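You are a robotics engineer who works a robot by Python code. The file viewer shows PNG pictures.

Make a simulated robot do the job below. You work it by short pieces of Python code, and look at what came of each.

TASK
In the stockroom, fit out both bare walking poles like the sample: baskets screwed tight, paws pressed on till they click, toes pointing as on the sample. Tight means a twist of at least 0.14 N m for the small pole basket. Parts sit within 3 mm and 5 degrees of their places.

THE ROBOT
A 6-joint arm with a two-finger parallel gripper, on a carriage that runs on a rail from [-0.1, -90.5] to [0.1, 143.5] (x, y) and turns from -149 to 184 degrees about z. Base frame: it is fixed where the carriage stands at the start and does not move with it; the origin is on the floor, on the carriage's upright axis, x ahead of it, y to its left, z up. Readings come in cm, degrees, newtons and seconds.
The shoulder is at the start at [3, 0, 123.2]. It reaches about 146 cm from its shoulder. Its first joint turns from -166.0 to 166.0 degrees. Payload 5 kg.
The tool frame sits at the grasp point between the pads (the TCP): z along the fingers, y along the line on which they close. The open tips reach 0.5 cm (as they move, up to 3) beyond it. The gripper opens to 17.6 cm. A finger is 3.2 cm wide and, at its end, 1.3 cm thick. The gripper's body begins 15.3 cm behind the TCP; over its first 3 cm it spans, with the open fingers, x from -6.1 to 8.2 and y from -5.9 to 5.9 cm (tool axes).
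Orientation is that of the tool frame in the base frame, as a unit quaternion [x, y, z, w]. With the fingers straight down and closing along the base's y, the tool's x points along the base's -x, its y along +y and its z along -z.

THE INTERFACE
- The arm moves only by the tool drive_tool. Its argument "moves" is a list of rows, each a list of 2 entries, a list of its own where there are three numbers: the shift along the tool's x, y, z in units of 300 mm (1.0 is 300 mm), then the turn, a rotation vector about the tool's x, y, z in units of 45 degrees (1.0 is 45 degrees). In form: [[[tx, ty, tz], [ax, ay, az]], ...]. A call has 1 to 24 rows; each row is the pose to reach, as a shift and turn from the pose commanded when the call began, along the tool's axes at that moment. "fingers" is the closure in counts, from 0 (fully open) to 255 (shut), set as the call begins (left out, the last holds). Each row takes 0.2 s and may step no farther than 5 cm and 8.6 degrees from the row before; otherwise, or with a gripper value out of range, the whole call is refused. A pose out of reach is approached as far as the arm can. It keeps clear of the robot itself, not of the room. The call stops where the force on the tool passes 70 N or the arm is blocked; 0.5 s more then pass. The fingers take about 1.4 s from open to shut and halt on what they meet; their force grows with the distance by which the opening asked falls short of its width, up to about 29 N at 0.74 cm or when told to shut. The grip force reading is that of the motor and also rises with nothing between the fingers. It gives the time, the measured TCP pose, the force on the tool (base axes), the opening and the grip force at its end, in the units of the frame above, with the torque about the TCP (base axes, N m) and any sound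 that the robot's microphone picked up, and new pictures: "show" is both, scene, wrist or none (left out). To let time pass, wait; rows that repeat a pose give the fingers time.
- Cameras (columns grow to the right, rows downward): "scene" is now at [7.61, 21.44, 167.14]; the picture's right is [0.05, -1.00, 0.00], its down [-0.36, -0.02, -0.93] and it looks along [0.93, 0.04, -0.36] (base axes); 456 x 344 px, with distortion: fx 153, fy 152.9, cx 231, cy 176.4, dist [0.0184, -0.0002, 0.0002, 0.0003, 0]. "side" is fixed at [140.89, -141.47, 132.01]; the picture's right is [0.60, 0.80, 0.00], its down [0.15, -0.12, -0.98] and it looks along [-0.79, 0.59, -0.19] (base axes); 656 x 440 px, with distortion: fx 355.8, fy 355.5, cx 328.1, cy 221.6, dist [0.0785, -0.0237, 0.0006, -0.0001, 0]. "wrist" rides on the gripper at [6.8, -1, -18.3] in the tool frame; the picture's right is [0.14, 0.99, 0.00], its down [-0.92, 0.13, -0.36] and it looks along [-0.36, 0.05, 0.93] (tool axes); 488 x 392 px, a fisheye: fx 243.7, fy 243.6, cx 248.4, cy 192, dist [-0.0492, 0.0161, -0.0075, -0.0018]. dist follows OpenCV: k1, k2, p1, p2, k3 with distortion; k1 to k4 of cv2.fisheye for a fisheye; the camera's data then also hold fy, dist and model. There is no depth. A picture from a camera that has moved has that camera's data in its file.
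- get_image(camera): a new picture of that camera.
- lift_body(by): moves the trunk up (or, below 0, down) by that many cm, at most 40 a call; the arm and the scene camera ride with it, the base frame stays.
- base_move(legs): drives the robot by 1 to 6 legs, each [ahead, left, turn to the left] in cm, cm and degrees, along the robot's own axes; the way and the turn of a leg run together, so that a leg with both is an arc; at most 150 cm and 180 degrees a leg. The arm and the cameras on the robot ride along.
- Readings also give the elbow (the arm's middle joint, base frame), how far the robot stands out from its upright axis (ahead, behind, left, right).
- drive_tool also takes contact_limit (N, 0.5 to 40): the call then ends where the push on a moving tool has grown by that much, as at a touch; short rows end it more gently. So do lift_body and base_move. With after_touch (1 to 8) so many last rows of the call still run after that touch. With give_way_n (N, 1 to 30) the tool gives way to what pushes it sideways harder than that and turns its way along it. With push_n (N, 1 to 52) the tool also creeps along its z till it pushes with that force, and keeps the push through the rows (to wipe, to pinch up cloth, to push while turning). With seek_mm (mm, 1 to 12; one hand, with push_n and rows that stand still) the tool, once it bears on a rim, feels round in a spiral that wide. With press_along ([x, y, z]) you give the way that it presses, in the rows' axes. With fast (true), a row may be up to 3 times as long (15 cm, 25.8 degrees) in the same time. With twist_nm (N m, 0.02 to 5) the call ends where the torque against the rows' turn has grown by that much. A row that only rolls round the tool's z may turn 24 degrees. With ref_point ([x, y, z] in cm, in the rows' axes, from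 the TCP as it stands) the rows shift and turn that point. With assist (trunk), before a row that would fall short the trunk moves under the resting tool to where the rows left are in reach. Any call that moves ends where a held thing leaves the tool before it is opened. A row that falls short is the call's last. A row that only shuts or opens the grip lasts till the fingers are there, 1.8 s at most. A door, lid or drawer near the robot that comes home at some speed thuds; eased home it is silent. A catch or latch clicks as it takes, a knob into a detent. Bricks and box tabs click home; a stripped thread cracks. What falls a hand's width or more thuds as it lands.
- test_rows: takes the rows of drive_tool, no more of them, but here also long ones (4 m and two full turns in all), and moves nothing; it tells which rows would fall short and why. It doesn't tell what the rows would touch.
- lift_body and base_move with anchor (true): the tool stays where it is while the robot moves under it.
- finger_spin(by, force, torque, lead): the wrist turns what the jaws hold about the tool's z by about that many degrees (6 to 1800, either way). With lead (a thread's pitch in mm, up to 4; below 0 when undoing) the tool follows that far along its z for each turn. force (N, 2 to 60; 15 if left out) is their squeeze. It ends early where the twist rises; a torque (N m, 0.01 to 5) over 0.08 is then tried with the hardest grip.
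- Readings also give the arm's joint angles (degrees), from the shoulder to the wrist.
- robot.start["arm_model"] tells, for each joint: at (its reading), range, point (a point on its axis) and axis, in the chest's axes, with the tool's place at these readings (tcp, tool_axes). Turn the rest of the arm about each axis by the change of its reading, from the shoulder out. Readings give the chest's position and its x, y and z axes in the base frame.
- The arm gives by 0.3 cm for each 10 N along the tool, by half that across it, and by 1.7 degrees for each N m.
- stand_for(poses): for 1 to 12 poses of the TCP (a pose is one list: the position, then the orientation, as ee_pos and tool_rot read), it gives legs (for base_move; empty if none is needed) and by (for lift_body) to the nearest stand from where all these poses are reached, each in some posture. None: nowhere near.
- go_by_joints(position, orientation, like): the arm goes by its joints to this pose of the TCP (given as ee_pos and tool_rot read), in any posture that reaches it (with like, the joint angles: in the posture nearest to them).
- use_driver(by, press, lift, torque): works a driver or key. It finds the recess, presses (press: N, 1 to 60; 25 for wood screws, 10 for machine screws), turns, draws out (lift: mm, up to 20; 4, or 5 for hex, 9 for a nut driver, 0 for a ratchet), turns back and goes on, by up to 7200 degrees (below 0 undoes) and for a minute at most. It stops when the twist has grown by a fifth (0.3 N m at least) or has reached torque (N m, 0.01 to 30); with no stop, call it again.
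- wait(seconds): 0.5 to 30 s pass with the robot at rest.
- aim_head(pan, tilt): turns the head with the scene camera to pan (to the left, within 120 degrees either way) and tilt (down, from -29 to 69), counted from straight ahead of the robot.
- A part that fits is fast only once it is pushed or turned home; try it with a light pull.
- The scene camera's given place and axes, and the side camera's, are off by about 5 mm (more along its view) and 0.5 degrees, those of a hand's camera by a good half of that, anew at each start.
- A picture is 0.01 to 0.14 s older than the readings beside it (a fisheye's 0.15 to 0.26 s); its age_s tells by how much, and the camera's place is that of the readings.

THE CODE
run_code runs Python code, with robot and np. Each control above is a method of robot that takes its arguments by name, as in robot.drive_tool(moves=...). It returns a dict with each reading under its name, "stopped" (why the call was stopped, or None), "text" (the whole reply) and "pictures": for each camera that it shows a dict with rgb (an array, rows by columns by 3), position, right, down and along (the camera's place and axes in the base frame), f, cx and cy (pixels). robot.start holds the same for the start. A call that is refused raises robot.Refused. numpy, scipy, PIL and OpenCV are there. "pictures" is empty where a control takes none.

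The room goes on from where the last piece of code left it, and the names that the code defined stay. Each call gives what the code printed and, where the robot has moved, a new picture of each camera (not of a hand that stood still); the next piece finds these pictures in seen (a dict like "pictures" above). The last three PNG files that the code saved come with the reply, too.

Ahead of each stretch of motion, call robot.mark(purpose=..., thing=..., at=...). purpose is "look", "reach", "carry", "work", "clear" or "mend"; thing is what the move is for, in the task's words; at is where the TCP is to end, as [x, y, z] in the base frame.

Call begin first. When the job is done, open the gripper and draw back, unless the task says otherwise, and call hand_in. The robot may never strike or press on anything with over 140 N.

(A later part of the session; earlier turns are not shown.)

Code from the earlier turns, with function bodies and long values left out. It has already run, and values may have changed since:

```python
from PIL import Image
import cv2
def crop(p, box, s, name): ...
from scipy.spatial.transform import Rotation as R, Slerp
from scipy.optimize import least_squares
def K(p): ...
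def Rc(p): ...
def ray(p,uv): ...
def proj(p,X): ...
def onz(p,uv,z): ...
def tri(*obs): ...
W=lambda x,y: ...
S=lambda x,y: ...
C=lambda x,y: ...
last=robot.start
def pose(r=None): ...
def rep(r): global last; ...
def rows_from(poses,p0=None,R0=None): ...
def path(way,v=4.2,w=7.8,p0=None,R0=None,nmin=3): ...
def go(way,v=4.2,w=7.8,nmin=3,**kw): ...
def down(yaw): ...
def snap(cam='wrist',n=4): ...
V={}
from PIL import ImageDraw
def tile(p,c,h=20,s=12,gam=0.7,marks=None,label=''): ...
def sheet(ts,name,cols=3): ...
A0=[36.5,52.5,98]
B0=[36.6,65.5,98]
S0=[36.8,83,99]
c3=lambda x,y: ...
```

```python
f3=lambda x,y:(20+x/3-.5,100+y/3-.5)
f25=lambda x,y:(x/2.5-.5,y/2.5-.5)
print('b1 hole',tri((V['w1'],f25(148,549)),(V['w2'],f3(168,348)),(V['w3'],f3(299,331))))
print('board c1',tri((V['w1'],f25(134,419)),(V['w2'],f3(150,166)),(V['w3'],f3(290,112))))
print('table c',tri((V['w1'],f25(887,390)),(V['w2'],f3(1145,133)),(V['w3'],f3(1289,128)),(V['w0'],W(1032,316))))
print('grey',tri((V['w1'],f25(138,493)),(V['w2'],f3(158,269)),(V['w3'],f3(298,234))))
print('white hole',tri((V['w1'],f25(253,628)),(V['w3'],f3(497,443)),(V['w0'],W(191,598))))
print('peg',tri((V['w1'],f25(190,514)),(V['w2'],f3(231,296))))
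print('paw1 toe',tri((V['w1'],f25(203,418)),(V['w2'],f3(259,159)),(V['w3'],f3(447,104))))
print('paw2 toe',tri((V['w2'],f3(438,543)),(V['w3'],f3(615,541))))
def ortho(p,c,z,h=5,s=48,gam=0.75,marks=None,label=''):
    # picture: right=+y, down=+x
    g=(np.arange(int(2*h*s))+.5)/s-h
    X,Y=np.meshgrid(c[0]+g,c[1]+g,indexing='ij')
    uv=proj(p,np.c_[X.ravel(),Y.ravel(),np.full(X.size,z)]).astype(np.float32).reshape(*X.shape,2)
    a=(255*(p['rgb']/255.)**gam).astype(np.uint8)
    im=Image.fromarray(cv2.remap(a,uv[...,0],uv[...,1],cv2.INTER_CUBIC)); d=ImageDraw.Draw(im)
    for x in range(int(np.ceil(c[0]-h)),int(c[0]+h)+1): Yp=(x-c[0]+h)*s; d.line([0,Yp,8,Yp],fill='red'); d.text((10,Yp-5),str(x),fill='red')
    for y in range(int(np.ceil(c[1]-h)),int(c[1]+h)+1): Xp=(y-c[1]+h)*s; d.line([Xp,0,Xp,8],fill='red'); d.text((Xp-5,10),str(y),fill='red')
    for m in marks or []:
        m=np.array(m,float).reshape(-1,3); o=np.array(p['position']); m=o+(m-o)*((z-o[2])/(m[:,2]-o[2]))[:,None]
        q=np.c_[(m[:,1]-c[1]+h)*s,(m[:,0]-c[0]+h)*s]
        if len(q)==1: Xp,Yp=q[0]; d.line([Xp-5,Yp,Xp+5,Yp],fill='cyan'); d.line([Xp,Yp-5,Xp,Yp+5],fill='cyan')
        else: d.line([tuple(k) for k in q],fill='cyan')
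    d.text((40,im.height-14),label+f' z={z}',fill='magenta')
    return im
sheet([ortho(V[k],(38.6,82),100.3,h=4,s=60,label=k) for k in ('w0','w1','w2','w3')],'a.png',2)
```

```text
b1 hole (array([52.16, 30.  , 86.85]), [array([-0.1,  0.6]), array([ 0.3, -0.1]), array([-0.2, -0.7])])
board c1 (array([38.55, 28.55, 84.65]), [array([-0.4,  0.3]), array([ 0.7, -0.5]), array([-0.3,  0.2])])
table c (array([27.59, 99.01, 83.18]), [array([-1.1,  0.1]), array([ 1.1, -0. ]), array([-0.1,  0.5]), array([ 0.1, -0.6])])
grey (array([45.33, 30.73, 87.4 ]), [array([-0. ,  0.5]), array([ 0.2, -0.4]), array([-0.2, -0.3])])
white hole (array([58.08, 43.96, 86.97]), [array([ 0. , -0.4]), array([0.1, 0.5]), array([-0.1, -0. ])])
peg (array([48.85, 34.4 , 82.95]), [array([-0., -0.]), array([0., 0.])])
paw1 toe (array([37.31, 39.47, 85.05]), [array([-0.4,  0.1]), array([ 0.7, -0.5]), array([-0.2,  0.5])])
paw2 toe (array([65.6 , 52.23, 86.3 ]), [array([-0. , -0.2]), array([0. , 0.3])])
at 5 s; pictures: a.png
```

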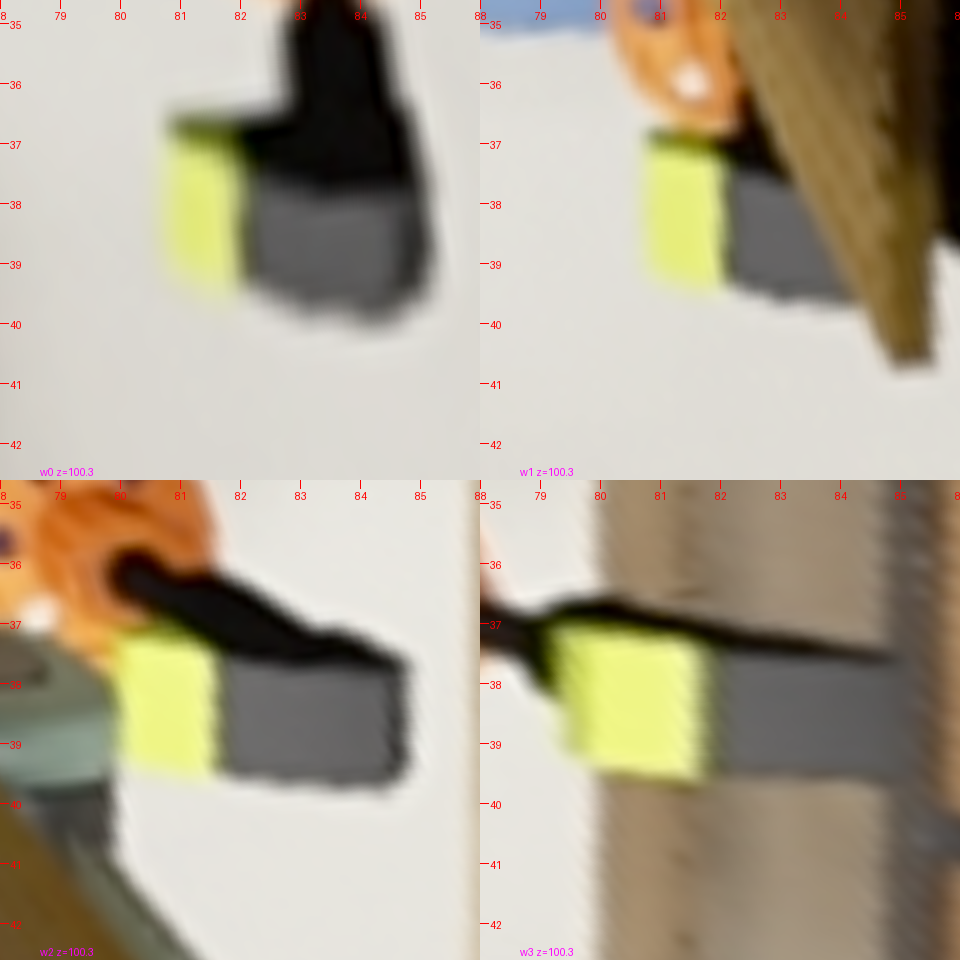

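```python
robot.mark(purpose='reach',thing='small pole basket',at=[52.2,30.3,88.5])
r=go([([46,40,104.5],down(0)),([52.0,30.4,96],down(0))])
V['w4']=snap(); V['s4']=snap('side'); V['c4']=snap('scene')
crop(V['w4'],(60,40,470,320),3.3,'a.png')
```

```text
t 7.1 pos [51.82, 30.45, 96.36] rot [0.002, 1.0, 0.001, 0.001] F [0.4, -0.2, 0.4] T [-0.01, -0.02, 0.02] w 5.89 gf 0.1 
  q [-31.9, 35.0, 0.0, 129.9, 0.2, 14.9, 31.9] stopped: None
   joints allow a turn about the tool's z of : [140.0, -200.0]
at 7 s; pictures: scene, wrist, side, a.png
```

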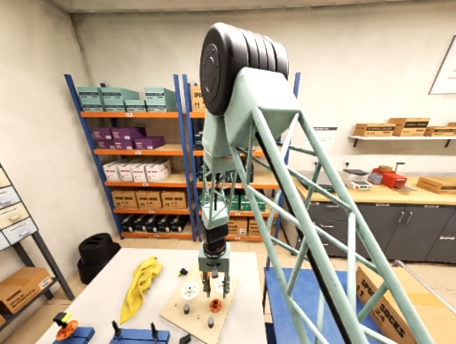

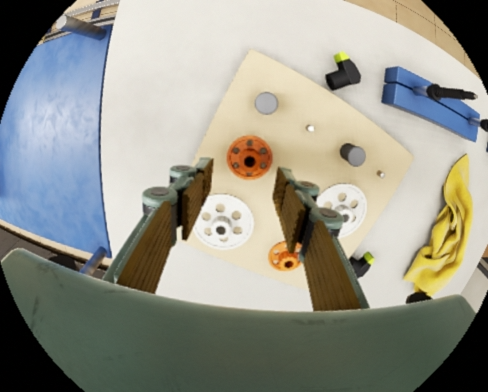

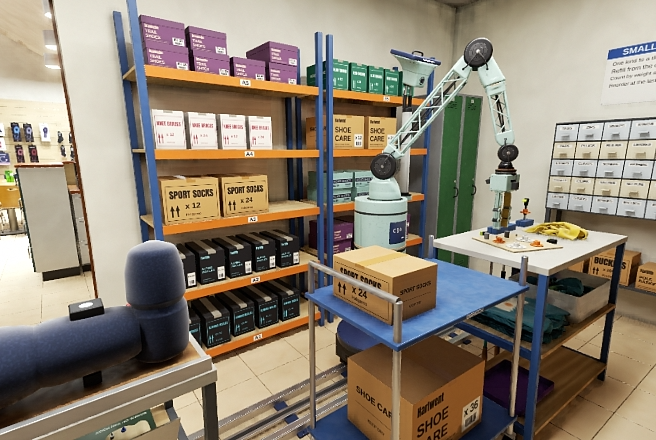

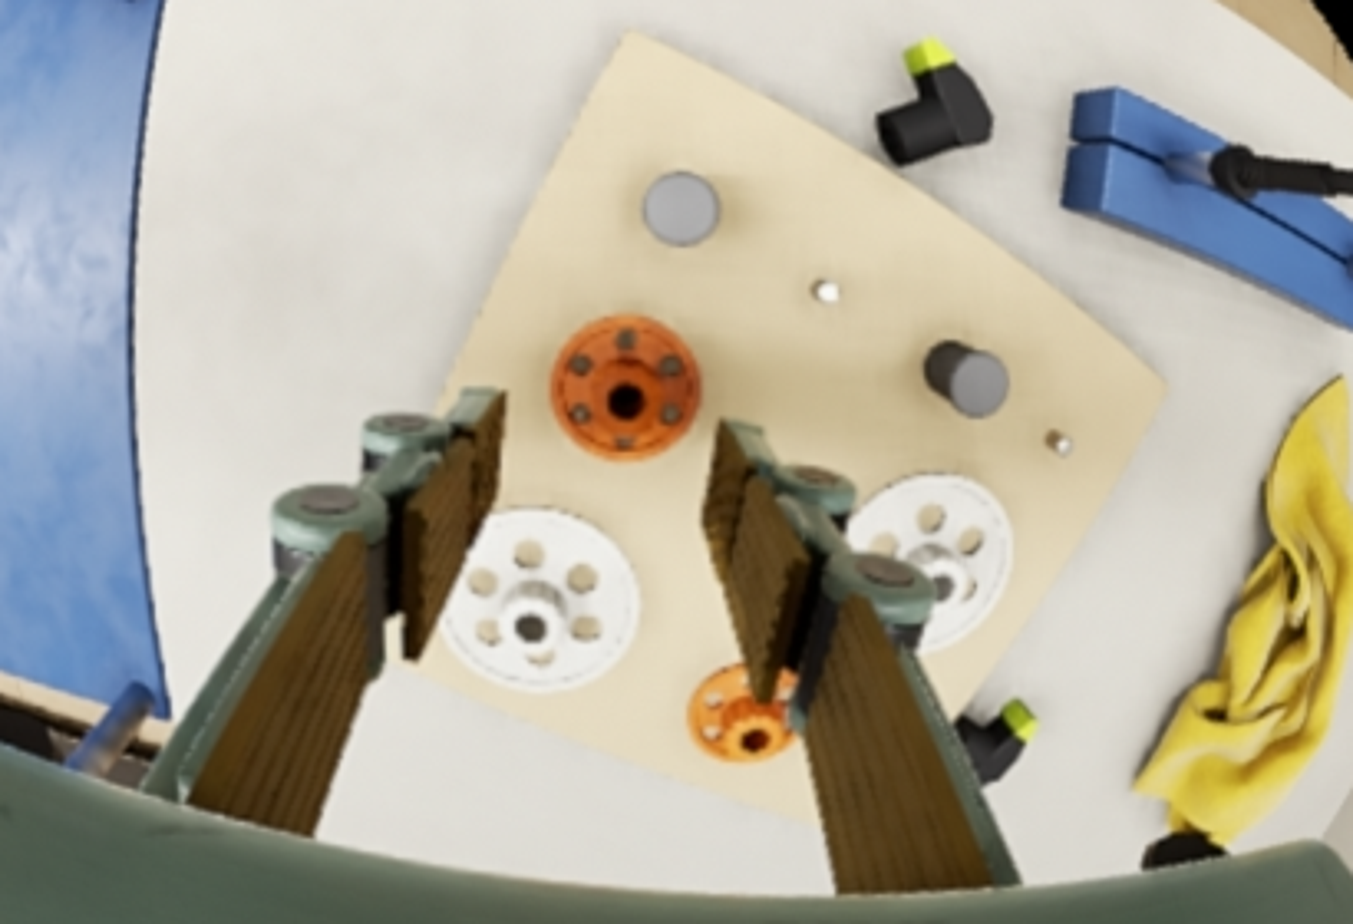

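```python
f4=lambda x,y:(60+x/3.3-.5,40+y/3.3-.5)
OBS={
 'b1':{'w1':f25(148,549),'w2':f3(168,348),'w3':f3(299,331),'w4':f4(625,401)},
 'bc1':{'w1':f25(134,419),'w2':f3(150,166),'w3':f3(290,112),'w4':f4(630,30)},
 'bc2':{'w0':W(311,502),'w3':f3(690,304),'w4':f4(1167,385)},
 'tc':{'w1':f25(887,390),'w2':f3(1145,133),'w3':f3(1289,128),'w0':W(1032,316)},
 'g1':{'w1':f25(138,493),'w2':f3(158,269),'w3':f3(298,234),'w4':f4(681,208)},
 'g2':{'w0':W(153,508),'w1':f25(226,553),'w2':f3(290,347),'w4':f4(978,385)},
 'wh1':{'w1':f25(253,628),'w3':f3(497,443),'w0':W(191,598),'w4':f4(940,587)},
 'wh2':{'w2':f3(167,445),'w3':f3(285,442),'w4':f4(530,628)},
 'b2':{'w1':f25(223,670),'w4':f4(754,739)},
 'tipA':{'w1':(83.6,202.2),'w2':(120.8,189.8),'w3':(224.8,172.4)},
 'tipB':{'w0':(151.2,268.5),'w2':(222.8,203),'w3':(341.2,188.7)},
 'colA':{'w1':(102.6,188.3),'w2':(139.7,174.8),'w3':(229.4,157.5),'w4':f4(1243,172)},
 'peg2':{'w3':f3(579,356),'w4':f4(1063,445)},
}
ts=[tile(V[k],uv,h=10,s=10,marks=[uv],label=n+k) for n,o in OBS.items() for k,uv in o.items()]
sheet(ts[:24],'a.png',6); sheet(ts[24:],'b.png',6)
sheet([tile(V['w4'],(455,95),h=35,s=9),tile(V['w4'],(245,170),h=45,s=8)],'c.png',2)
```

```text
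at 7 s; pictures: a.png, b.png, c.png
```

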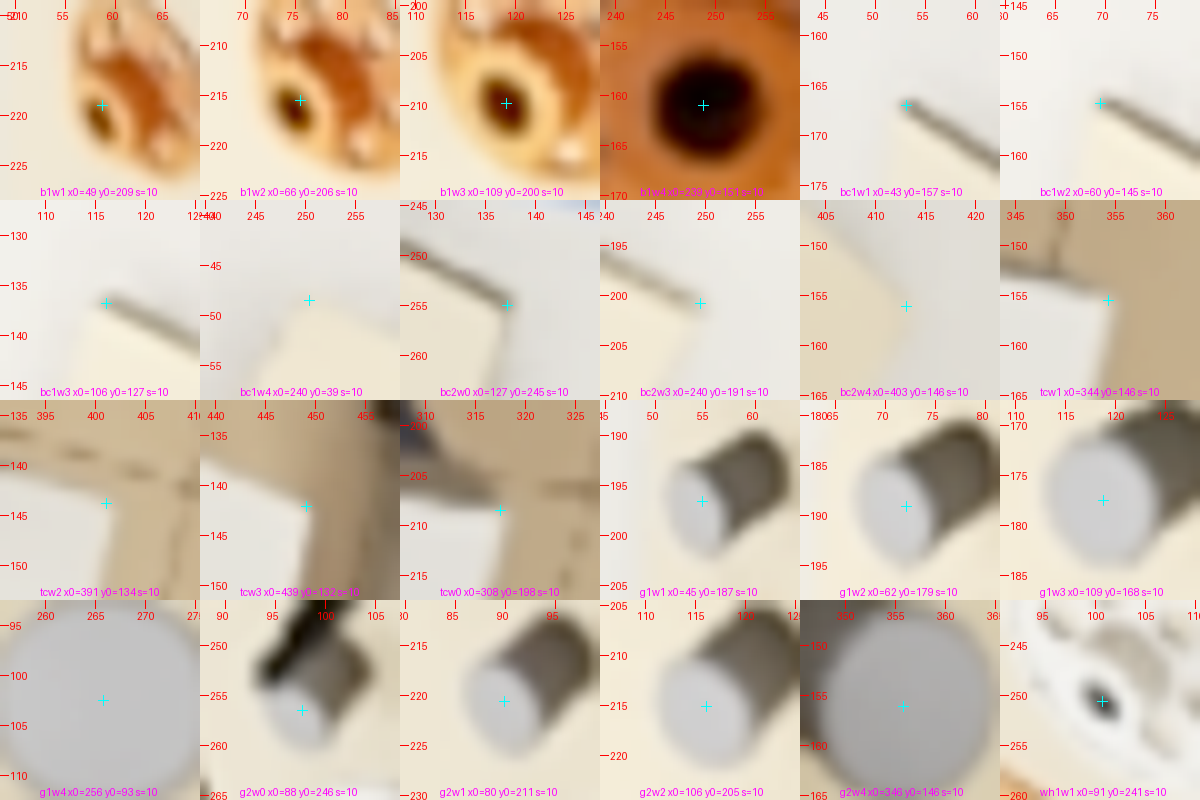

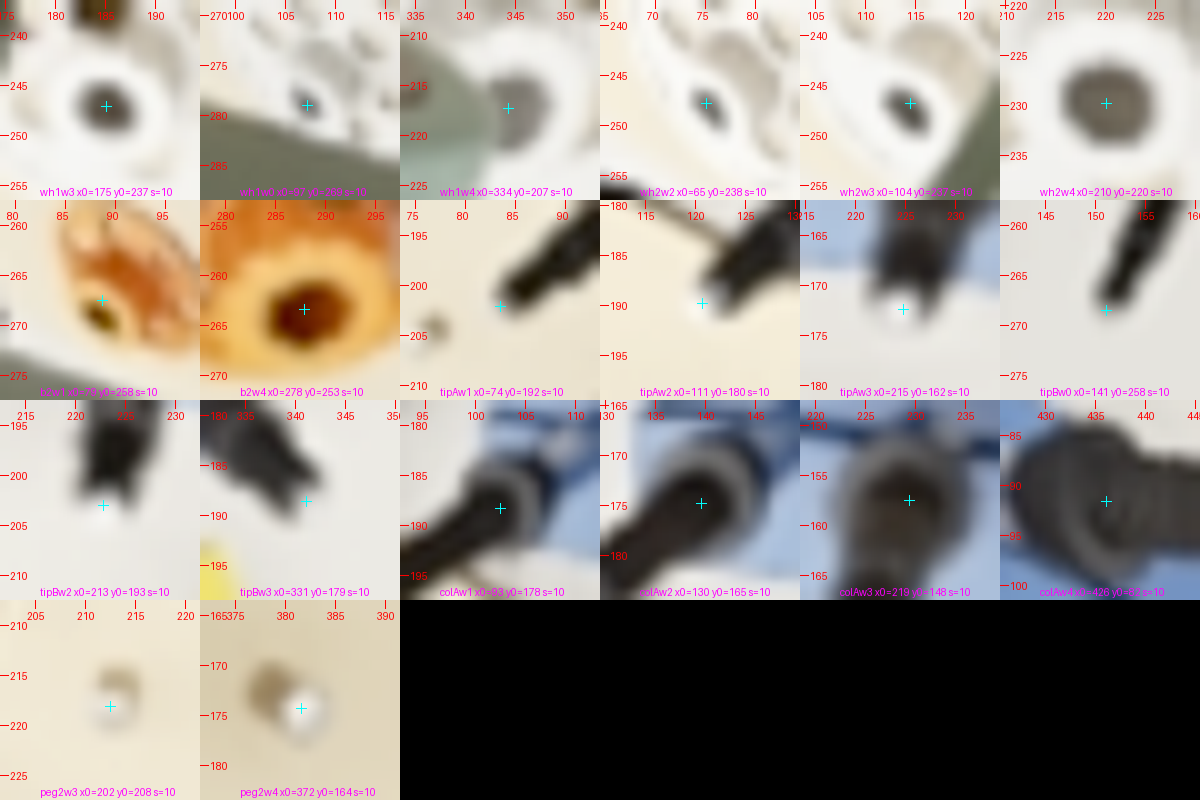

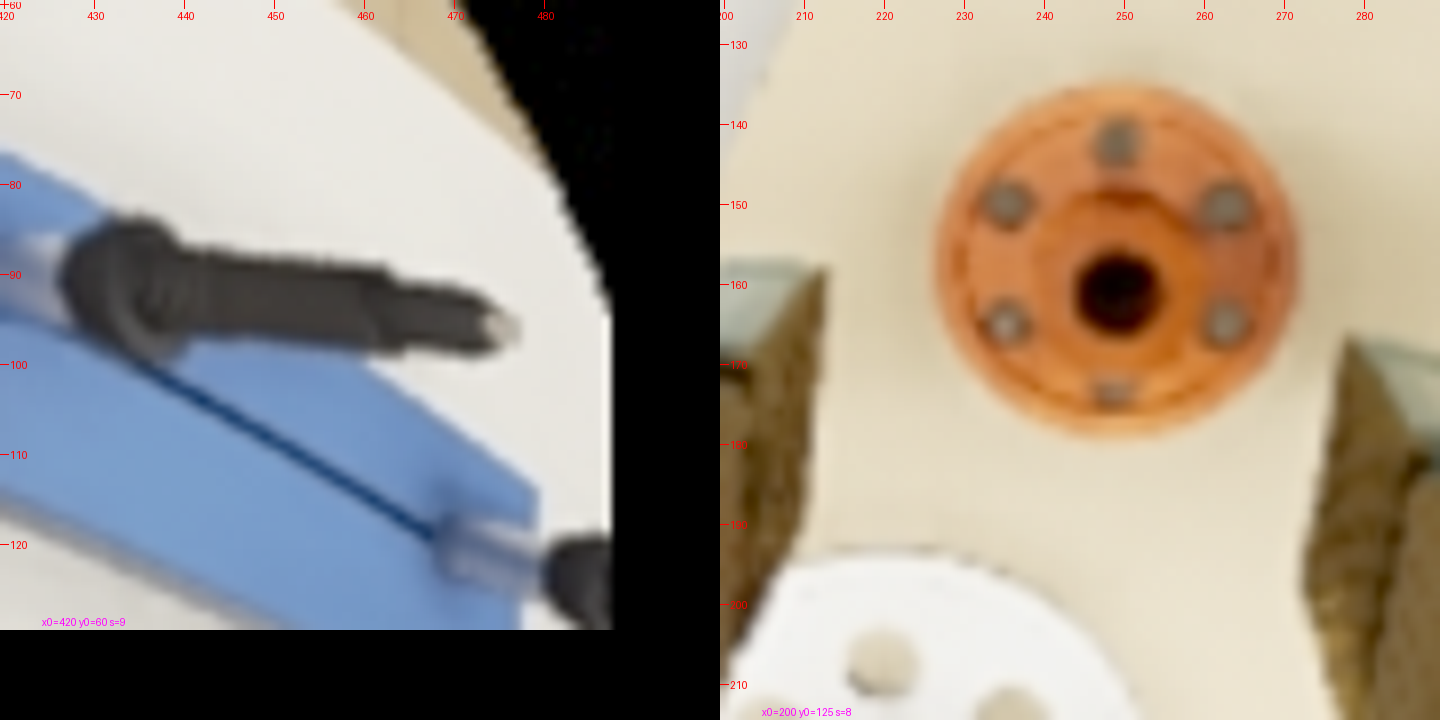

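```python
def sh(n,k,dx,dy): OBS[n][k]=(OBS[n][k][0]+dx,OBS[n][k][1]+dy)
sh('b1','w1',-.3,1.6);sh('b1','w2',-.6,1.0);sh('b1','w3',-.1,.1);sh('b1','w4',.2,.2)
sh('bc1','w1',-.4,.4);sh('bc1','w2',-.3,.4);sh('bc1','w3',-.4,.3)
sh('tc','w1',.6,-.4);sh('tc','w2',1,-.4);sh('tc','w3',.6,.2);sh('tc','w0',.6,0)
sh('g1','w1',-.4,.6);sh('g1','w2',-.9,.3);sh('g1','w3',-.1,.4);sh('g1','w4',-.2,.3)
sh('g2','w0',-.4,.4);sh('g2','w1',-.1,.6);sh('g2','w2',.1,.3);sh('g2','w4',.1,0)
sh('wh1','w1',0,.1);sh('wh1','w3',0,.1);sh('wh1','w4',0,.3)
sh('wh2','w2',.2,.4);sh('wh2','w3',-.1,.6);sh('wh2','w4',.2,.2)
sh('b2','w1',-.2,1.6);sh('b2','w4',.4,.4)
OBS['tipA']['w4']=(475.8,96.1); OBS['colA']['w4']=(435.6,91.8)
OBS['colB']={'w2':(226.6,184.5),'w0':(160.3,250)}
FC={'Ln':(212.6,158.3),'Lf':(210.4,188.6),'Rn':(277.6,166.6),'Rf':(272.3,197.5)}
CT=np.array([6.8,-0.95,-18.1]); RT=R.from_quat([0,1,0,0]).inv()*R.from_matrix(Rc(V['w0']))
def mk(p,pos,Rm):
    q=dict(p); M=Rm.as_matrix(); q['position']=pos; q['right'],q['down'],q['along']=M.T; return q
def toolpose(p):
    t,Q=p['tcp']; Q2=R.from_matrix(Rc(p))*RT.inv(); t2=np.array(p['position'])-Q2.apply(CT)
    return (t+t2)/2,R.concatenate([Q,Q2]).mean()
def fix(p,m=None,e=np.zeros(6)):
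    m=MT if m is None else m
    t,Q=toolpose(p); Q=Q*R.from_rotvec(np.radians(e[3:])); t=t+e[:3]
    q=mk(p,t+Q.apply(CT+m[:3]),Q*RT*R.from_rotvec(np.radians(m[3:]))); q['tool']=(t,Q); return q
def toolcam(p,m=None):
    m=MT if m is None else m
    return mk(p,CT+m[:3],RT*R.from_rotvec(np.radians(m[3:])))
def BA(verbose=True):
    global MT,F,PT
    vs=sorted({k for o in OBS.values() for k in o}); ns=list(OBS)
    X0=[tri(*[(V[k],uv) for k,uv in OBS[n].items()])[0] for n in ns]
    def un(x): return x[:6],x[6:8],x[8:8+6*len(vs)].reshape(-1,6),x[8+6*len(vs):].reshape(-1,3)
    def res(x):
        m,fg,E,X=un(x); cams={k:fix(V[k],m,e) for k,e in zip(vs,E)}
        r=[m/[.3,.3,.4,.3,.3,.3],(fg-[1.5,2.9])/[.15,.15],(E/[.06,.06,.06,.08,.08,.08]).ravel()]
        tc=toolcam(V['w4'],m); hw=5.89/2
        for n,(sx,sy) in dict(Ln=(1,-1),Lf=(-1,-1),Rn=(1,1),Rf=(-1,1)).items():
            r.append((proj(tc,[sx*fg[0],sy*hw,fg[1]])-FC[n])/[.5,1.0])
        for n,x3 in zip(ns,X):
            for k,uv in OBS[n].items(): r.append((proj(cams[k],x3)-uv)/.45)
        return np.concatenate(r)
    s=least_squares(res,np.r_[np.zeros(6),1.5,2.9,np.zeros(6*len(vs)),np.ravel(X0)],loss='soft_l1',f_scale=2)
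    m,fg,E,X=un(s.x); sd=un(np.sqrt(np.diag(np.linalg.inv(s.jac.T@s.jac))))
    MT=m; F={k:fix(V[k],m,e) for k,e in zip(vs,E)}; PT=dict(zip(ns,X))
    print('mount',m,'sd',sd[0],'finger',fg,'cost',round(s.cost,1))
    for k,e in zip(vs,E): print(k,e)
    if verbose:
        for n,x3,d in zip(ns,X,sd[3]): print(n,x3,d.round(2),{k:np.round(proj(F[k],x3)-uv,1).tolist() for k,uv in OBS[n].items()})
BA()
t,Q=V['w4']['tcp'];print(Q.inv().apply(V['w4']['position']-t))
```

```text
mount [ 0.095  0.44  -0.11  -0.099  0.055  0.159] sd [0.107 0.067 0.201 0.24  0.143 0.134] finger [1.487 2.918] cost 18.9
w0 [-0.005 -0.026  0.023  0.05  -0.023 -0.006]
w1 [ 0.047 -0.054  0.009  0.074 -0.013  0.015]
w2 [-0.08   0.161 -0.031 -0.054  0.017 -0.011]
w3 [ 0.028  0.004 -0.023 -0.077 -0.004  0.013]
w4 [ 0.    -0.025  0.021  0.006  0.016 -0.001]
b1 [51.763 30.986 87.709] [0.12 0.08 0.27] {'w1': [-0.1, -0.2], 'w2': [-0.1, 0.1], 'w3': [0.1, -0.0], 'w4': [-0.0, 0.0]}
bc1 [38.355 29.365 85.168] [0.1  0.09 0.26] {'w1': [-0.2, 0.2], 'w2': [-0.0, -0.1], 'w3': [0.2, -0.1], 'w4': [-0.0, 0.0]}
bc2 [47.494 55.46  84.92 ] [0.13 0.11 0.25] {'w0': [-0.1, 0.2], 'w3': [0.2, 0.4], 'w4': [-0.2, -0.4]}
tc [27.501 99.414 83.884] [0.18 0.18 0.34] {'w1': [-0.4, 0.2], 'w2': [0.2, -0.0], 'w3': [0.1, 0.1], 'w0': [0.1, -0.3]}
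g1 [44.908 31.827 88.365] [0.1  0.08 0.26] {'w1': [-0.1, 0.6], 'w2': [-0.1, 0.3], 'w3': [0.3, -0.5], 'w4': [-0.1, -0.1]}
g2 [49.025 43.498 88.265] [0.11 0.09 0.24] {'w0': [-0.1, 0.4], 'w1': [0.1, -0.3], 'w2': [0.0, 0.2], 'w4': [-0.0, -0.1]}
wh1 [57.553 44.597 87.6  ] [0.13 0.09 0.25] {'w1': [-0.2, -0.5], 'w3': [0.3, 0.0], 'w0': [-0.1, -0.0], 'w4': [-0.0, 0.2]}
wh2 [61.124 28.524 87.745] [0.17 0.1  0.31] {'w2': [-0.0, 0.2], 'w3': [0.1, 0.0], 'w4': [-0.0, -0.1]}
b2 [65.584 38.452 87.718] [0.18 0.1  0.29] {'w1': [0.0, -0.2], 'w4': [0.0, 0.1]}
tipA [38.371 51.239 99.008] [0.09 0.07 0.21] {'w1': [-0.2, 0.5], 'w2': [0.3, -0.3], 'w3': [-0.2, -0.3], 'w4': [0.1, 0.2]}
tipB [38.439 65.25  98.85 ] [0.11 0.07 0.24] {'w0': [-0.2, 0.1], 'w2': [0.2, -0.2], 'w3': [-0.1, 0.1]}
colA [38.395 51.202 92.164] [0.1  0.08 0.22] {'w1': [0.1, 0.0], 'w2': [0.4, -0.5], 'w3': [-0.5, 0.6], 'w4': [0.2, -0.2]}
peg2 [51.048 49.229 86.433] [0.12 0.11 0.26] {'w3': [-0.0, -0.1], 'w4': [0.0, 0.1]}
colB [38.363 65.206 92.319] [0.18 0.1  0.39] {'w2': [0.1, 0.1], 'w0': [-0.1, -0.1]}
[  6.56   -0.98  -18.125]
at 7 s; pictures: none, as the robot has not moved
```

```python
def circ(c,z,r,n=40):
    a=np.linspace(0,2*np.pi,n); return np.c_[c[0]+r*np.cos(a),c[1]+r*np.sin(a),np.full(n,z)]
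b=PT['b1']
ms=[circ(b,87.7,1.2),circ(b,85.8,1.2),circ(b,85.3,2.78)]
ts=[tile(F[k],proj(F[k],b-[0,0,1.5]),h=h,s=240//h,marks=[proj(F[k],m) for m in ms]) for k,h in(('w2',15),('w3',20),('w4',30))]
ts+=[tile(F[k],proj(F[k],b-[0,0,1.5]),h=h,s=240//h) for k,h in(('w2',15),('w3',20),('w4',30))]
sheet(ts,'a.png')
print('sample hole',tri((F['w0'],(247.7,270)),(F['w2'],(350,205.7)),(F['w3'],(424.5,195))))
print('sample disc',tri((F['w0'],(247.7,263)),(F['w2'],(345.3,200)),(F['w3'],(417.7,190.3))))
```

```text
sample hole (array([38.53, 84.37, 94.48]), [array([-0.2, -0.5]), array([0.1, 0. ]), array([0.2, 0.5])])
sample disc (array([38.5 , 84.39, 92.23]), [array([-0. , -0.2]), array([-0.1, -0.1]), array([0.1, 0.3])])
at 7 s; pictures: a.png
```

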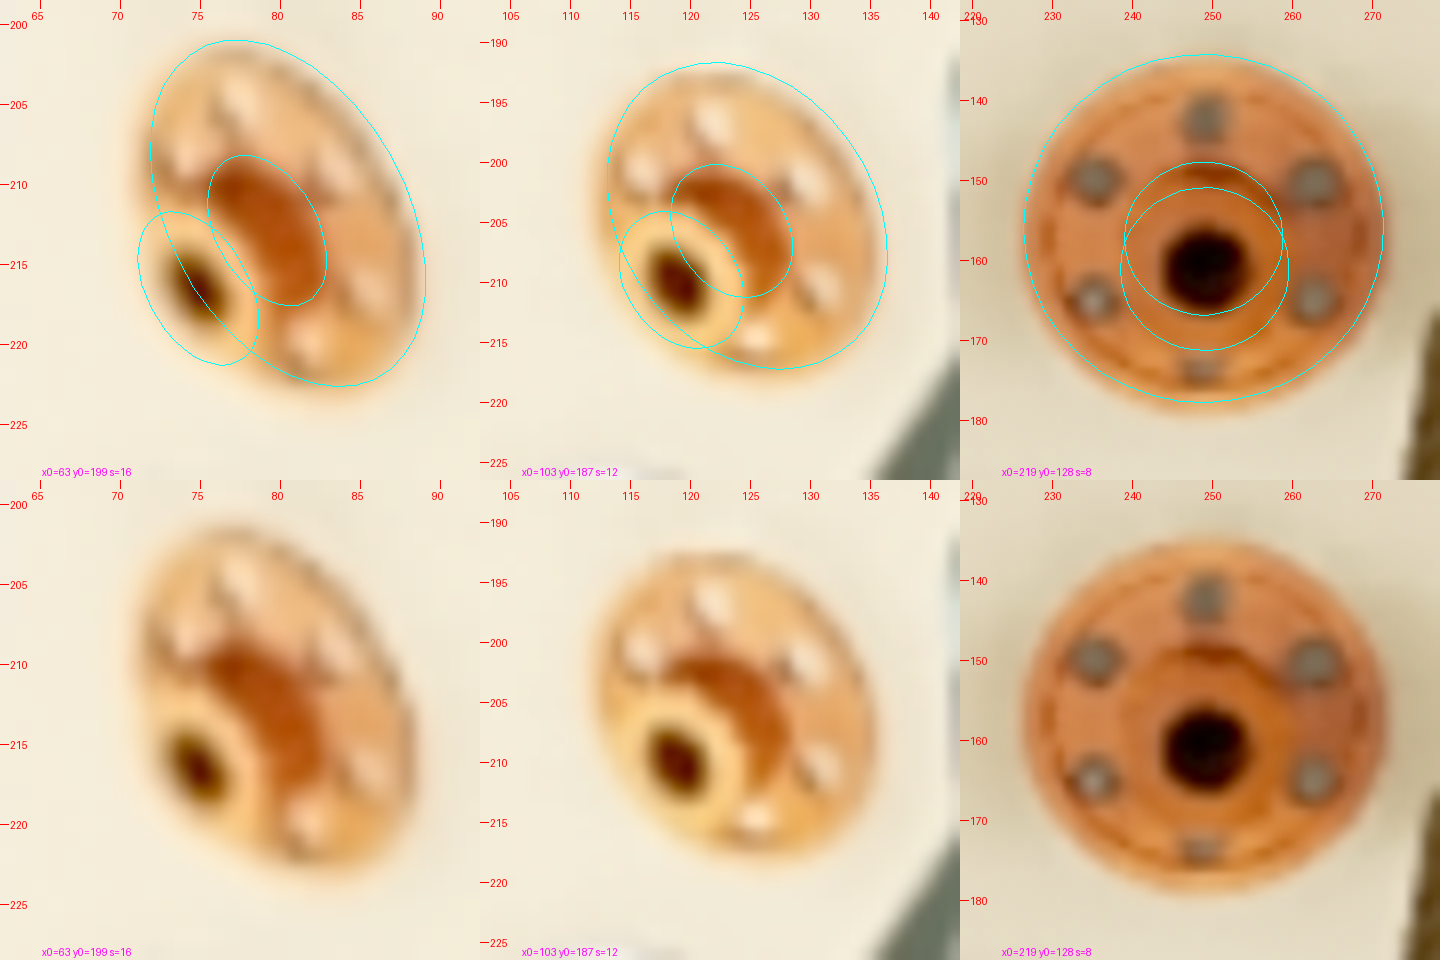

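```python
def goe(way,p,**kw):
    """like go, but from the best estimate of the present pose (picture p taken here)"""
    global last
    t,Q=p['tool']; last=dict(last); last['ee_pos']=list(t); last['tool_rot']=list(Q.as_quat())
    return go(way,**kw)
print(F['w4']['tool'][0])
r=goe([([51.76,30.99,92.5],down(0)),([51.76,30.99,89.45],down(0))],F['w4'],fingers=198,v=2.2)
V['w5']=snap(); F['w5']=fix(V['w5']); print(F['w5']['tool'][0])
ms=[circ(b,87.7,1.2),circ(b,85.75,2.78),b]
tc=toolcam(V['w5'])
sheet([tile(F['w5'],(245,185),h=45,s=8,marks=[proj(F['w5'],m) for m in ms]+[proj(tc,[[0,0,0],[0,0,3]])]),tile(F['w5'],(245,185),h=45,s=8)],'a.png')
```

```text
[51.938 30.429 96.394]
t 8.5 pos [51.85, 31.03, 91.06] rot [0.001, 1.0, -0.003, 0.002] F [0.8, -0.4, 0.8] T [0.03, -0.03, -0.01] w 3.96 gf 0.0 
  q [-32.7, 40.2, 0.0, 129.9, -2.7, 10.0, 35.5] stopped: stopped in row 5: the force on the tool passed its limit at 100 N (the readings are from after the stop); the commanded pose is now the measured one
   joints allow a turn about the tool's z of : [140.0, -210.0]
   stops so far : 1, the hardest at 100 N
   stopped in row 5 : the force on the tool passed its limit at 100 N (the readings are from after the stop); the commanded pose is now the measured one
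[51.849 31.061 91.072]
at 9 s; hardest force stop 100 N; pictures: scene, wrist, side, a.png
```

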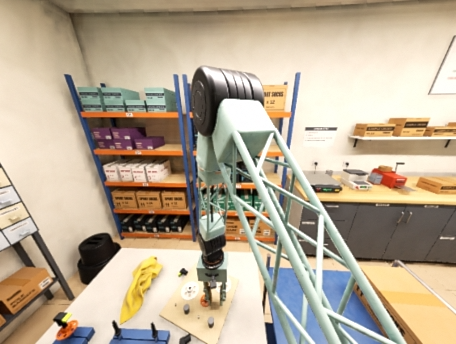

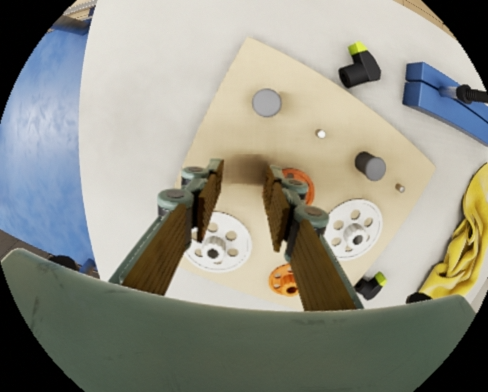

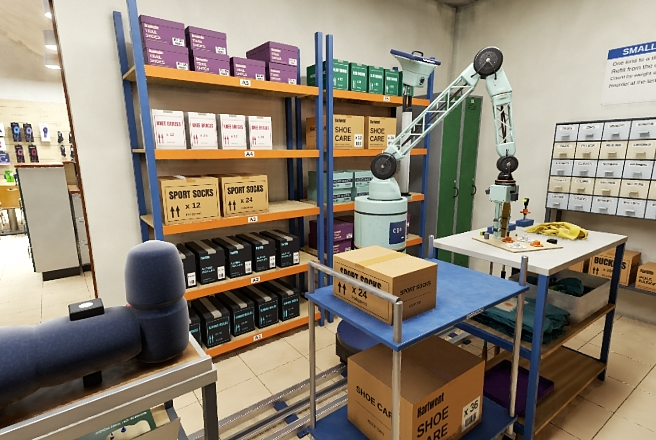

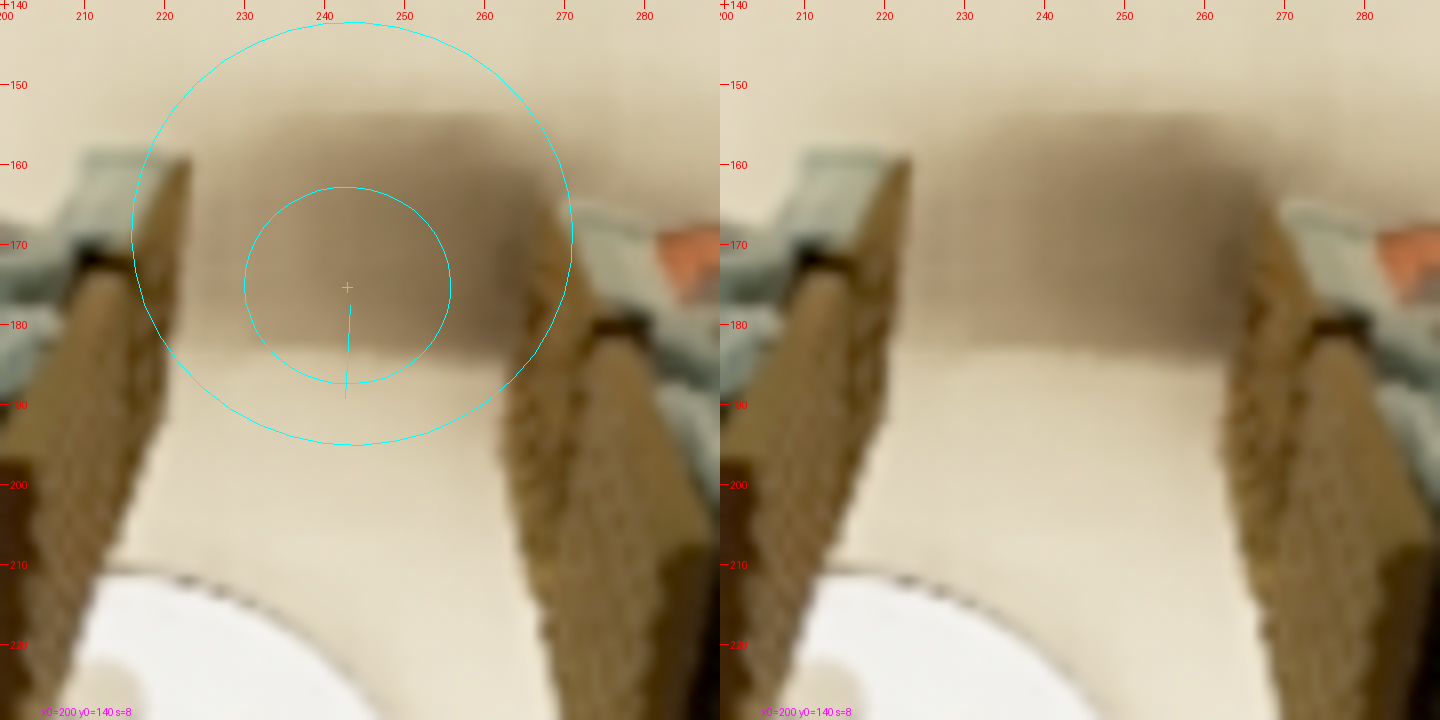

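```python
print(r['text'])
V['s5']=snap('side'); V['c5']=snap('scene')
sheet([tile(V[k],proj(V[k],[51.8,32,88]),h=30,s=8,label=k) for k in('s4','c4','s5','c5')],'a.png',2)
crop(V['w5'],(150,20,450,320),4,'b.png')
for n in('g1','g2','wh1','wh2','b2','bc1','bc2','peg2'): print(n,proj(F['w5'],PT[n]))
```

```text
time: 8.5
ee_pos: [51.85, 31.03, 91.06]
tool_rot: [0.001, 1.0, -0.003, 0.002]
force: [0.8, -0.4, 0.8]
ft_torque: [0.03, -0.03, -0.01]
gripper_width: 3.96
grip_force: 0.0
joint angles: [-32.7, 40.2, 0.0, 129.9, -2.7, 10.0, 35.5]
elbow: [41.25, 24.37, 169.99]
joints allow a turn about the tool's z of: [140.0, -210.0]
trunk travel left (down, up): [-19.9, 15.1]
robot x, y, heading: [-0.26, -0.04, -0.3]
stands out: [58.4, 24.7, 166.5, 113.5]
chest position: [0.01, -0.02, 123.26]
chest axes: [[1.0, 0.0, 0.0001], [0.0, 1.0, 0.0001], [-0.0001, -0.0001, 1.0]]
head pan, tilt: [2.6, 21.3]
stops so far: 1, the hardest at 100 N
stopped in row 5: the force on the tool passed its limit at 100 N (the readings are from after the stop); the commanded pose is now the measured one
g1 [263.035 103.109]
g2 [372.237 168.905]
wh1 [355.163 239.779]
wh2 [210.213 253.842]
b2 [289.251 290.091]
bc1 [245.155  37.685]
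bc2 [432.46  166.122]
peg2 [398.996 188.815]
at 9 s; pictures: a.png, b.png
```

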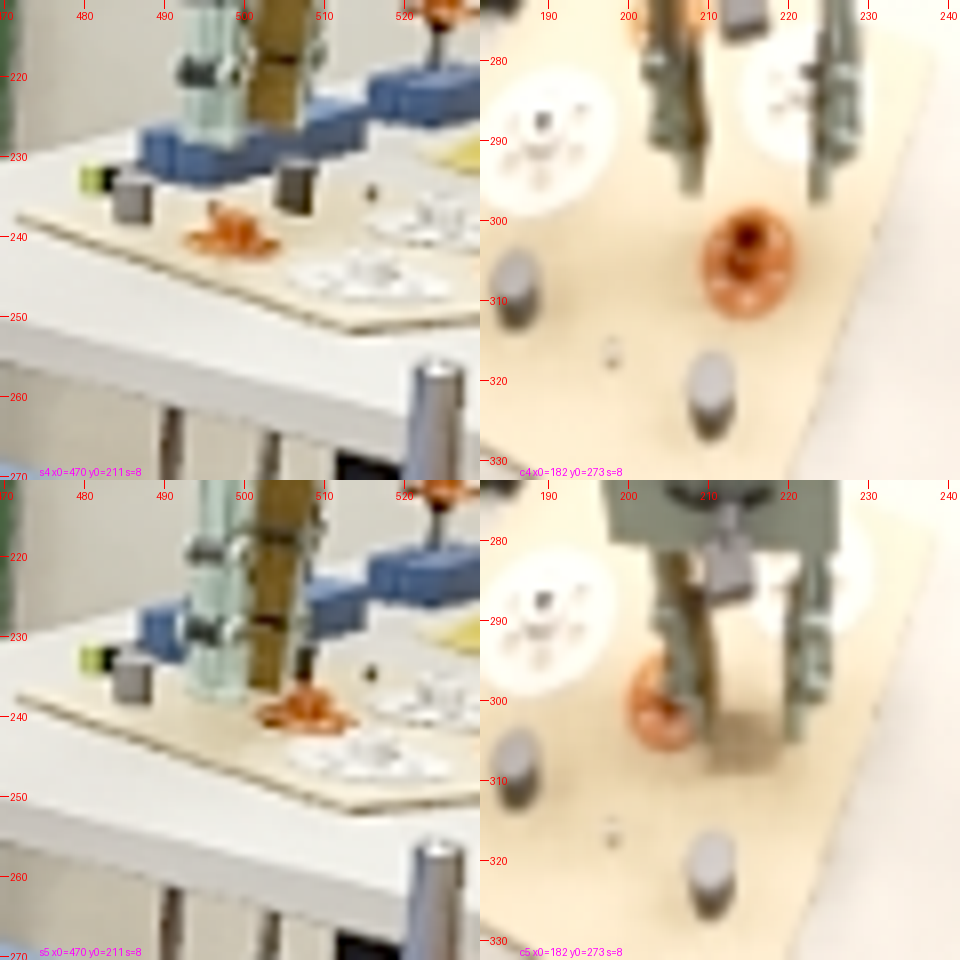

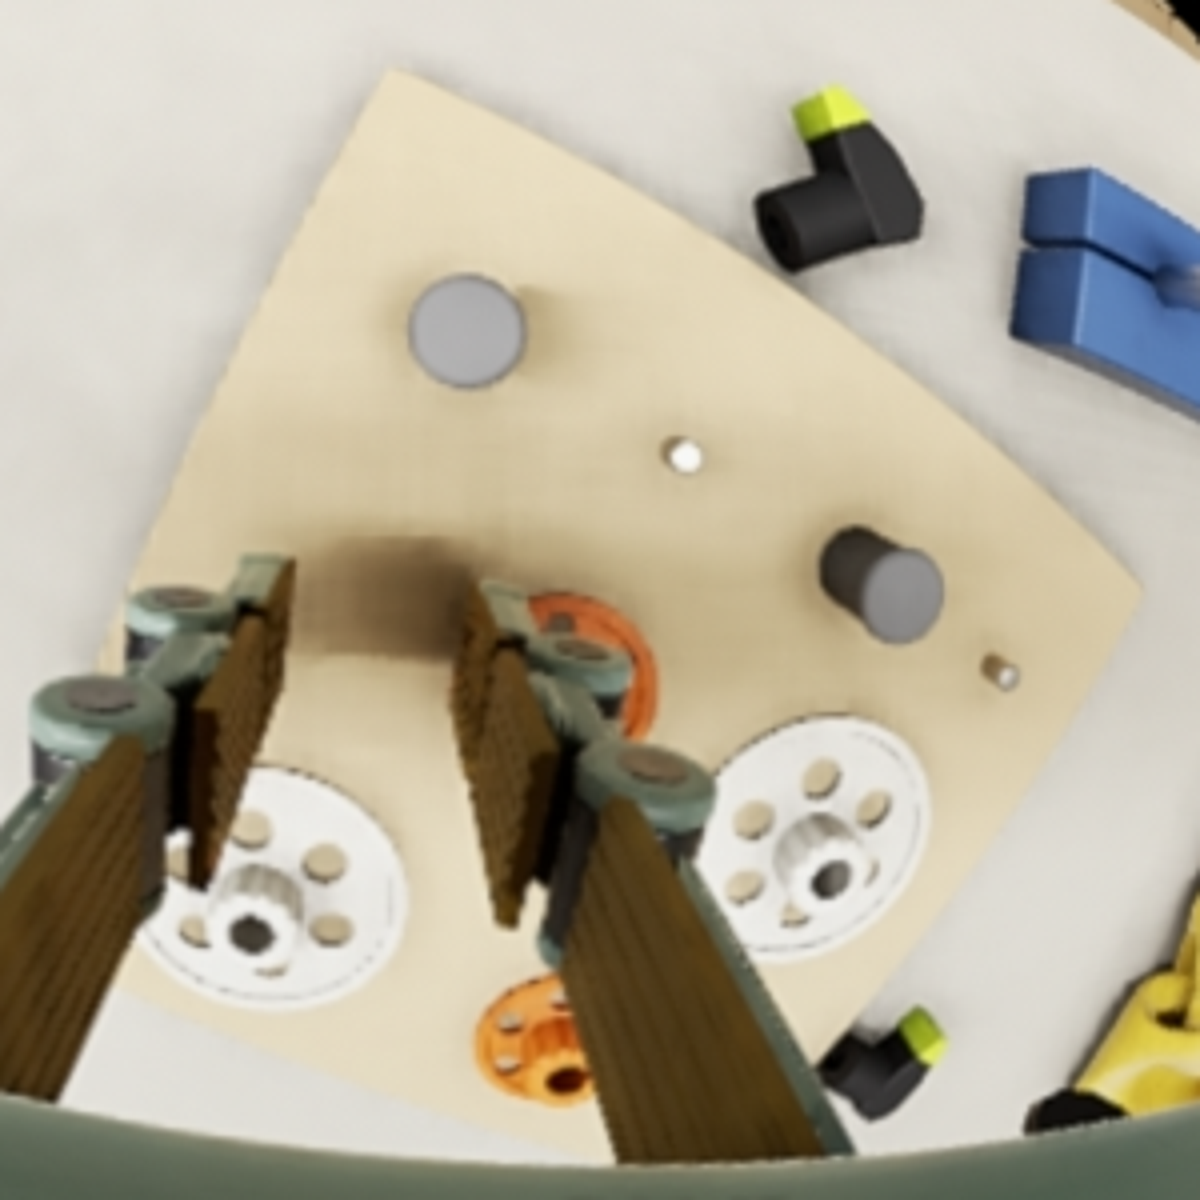

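```python
f5=lambda x,y:(150+x/4-.5,20+y/4-.5)
for n,uv in dict(g1=(467,331),g2=(902,596),wh1=(829,881),wh2=(252,935),b2=(565,1080),bc1=(392,67),bc2=(1144,590),peg2=(1006,677)).items(): OBS[n]['w5']=f5(*uv)
BA(False)
rim=onz(F['w5'],[f5(535,596),f5(565,591),f5(600,600),f5(635,630),f5(655,670),f5(658,705),f5(648,738)],85.75)
s=least_squares(lambda c:np.linalg.norm(rim[:,:2]-c,axis=1)-2.78,[53,35]); print(s.x,s.fun)
print(onz(V['c5'],(205.5,300),85.8)-onz(V['c4'],(214.8,305),85.8)+PT['b1'])
b=np.r_[s.x,87.7]
robot.mark(purpose='mend',thing='small pole basket',at=[b[0],b[1],89.5])
r=go([([52,31.5,92.6],down(0)),([b[0],b[1],92.4],down(0))],v=2.5,fingers=192)
V['w6']=snap(); F['w6']=fix(V['w6']); print(F['w6']['tool'][0])
ms=[circ(b,87.7,1.2),circ(b,85.75,2.78),b]
tc=toolcam(V['w5'])
sheet([tile(F['w6'],(245,175),h=45,s=8,marks=[proj(F['w6'],m) for m in ms]+[proj(tc,[[0,0,3],[0,0,4.7]])]),tile(F['w6'],(245,175),h=45,s=8)],'a.png')
```

```text
mount [ 0.105  0.442 -0.094 -0.132  0.047  0.159] sd [0.104 0.062 0.201 0.23  0.127 0.136] finger [1.487 2.922] cost 28.4
w0 [ 0.    -0.033  0.029  0.061 -0.035 -0.005]
w1 [ 0.047 -0.063  0.012  0.078 -0.007  0.022]
w2 [-0.081  0.157 -0.028 -0.058  0.024 -0.002]
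w3 [ 0.022  0.025 -0.024 -0.096 -0.001  0.02 ]
w4 [-0.052  0.058  0.046 -0.047  0.047  0.018]
w5 [ 0.054 -0.118 -0.033  0.059 -0.038 -0.044]
[53.737 35.883] [ 0.025  0.076  0.027 -0.087 -0.066  0.027  0.107]
[53.541 35.768 87.812]
t 10.0 pos [53.51, 35.83, 92.26] rot [0.002, 1.0, -0.005, -0.003] F [-1.1, -1.1, -0.5] T [0.02, -0.05, 0.0] w 4.39 gf 0.0 
  q [-35.5, 40.4, 0.0, 124.1, -1.1, 16.1, 36.7] stopped: None
   joints allow a turn about the tool's z of : [130.0, -210.0]
   stops so far : 1, the hardest at 100 N
[53.666 35.887 92.361]
at 10 s; pictures: scene, wrist, side, a.png
```

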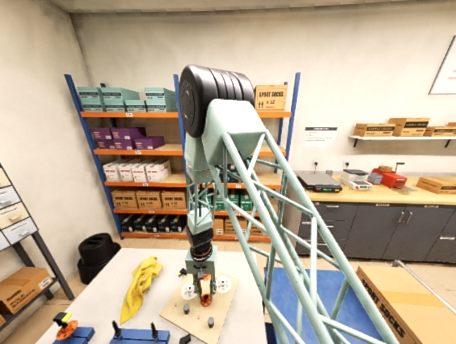

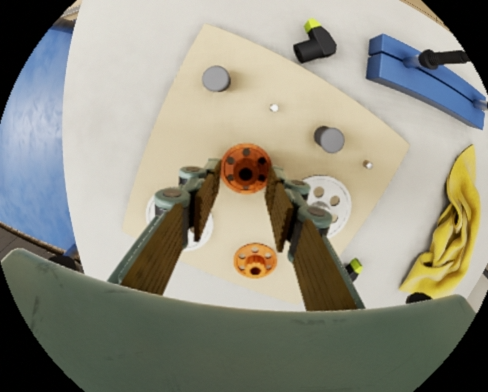

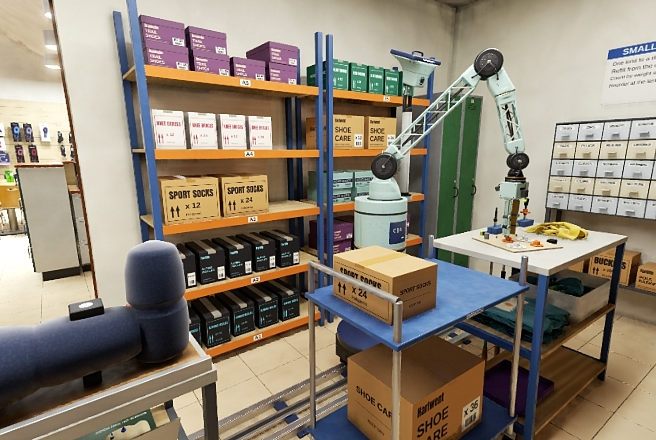

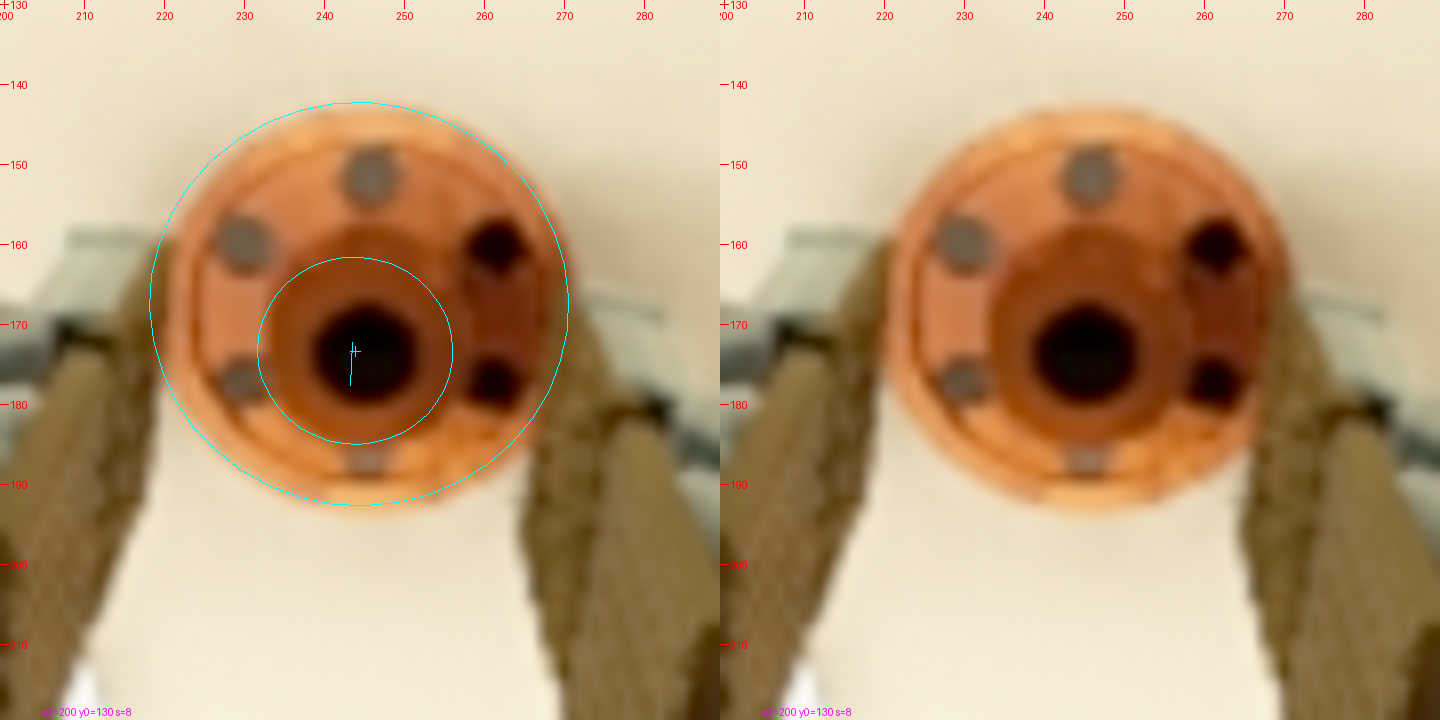

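```python
h=onz(F['w6'],(245.1,173.8),87.7); print(h)
robot.mark(purpose='reach',thing='small pole basket',at=[h[0],h[1],89.5])
r=goe([([h[0],h[1],89.5],down(0))],F['w6'],v=1.5,contact_limit=6)
V['w7']=snap(); F['w7']=fix(V['w7']); print(F['w7']['tool'][0])
sheet([tile(F['w7'],(245,180),h=45,s=8,marks=[proj(tc,[[0,0,1.8],[0,0,3]]),proj(tc,circ([0,0],1.8,1.2))]),tile(F['w7'],(245,180),h=45,s=8)],'a.png')
```

```text
[53.755 36.005 87.7  ]
t 11.7 pos [53.76, 36.07, 89.49] rot [-0.004, 1.0, 0.003, 0.001] F [-0.6, 0.7, 0.0] T [0.03, -0.01, -0.01] w 4.39 gf 0.1 
  q [-35.2, 42.9, 0.0, 124.5, 1.5, 12.3, 33.4] stopped: None
   joints allow a turn about the tool's z of : [140.0, -210.0]
   stops so far : 1, the hardest at 100 N
[53.758 36.156 89.458]
at 12 s; pictures: scene, wrist, side, a.png
```

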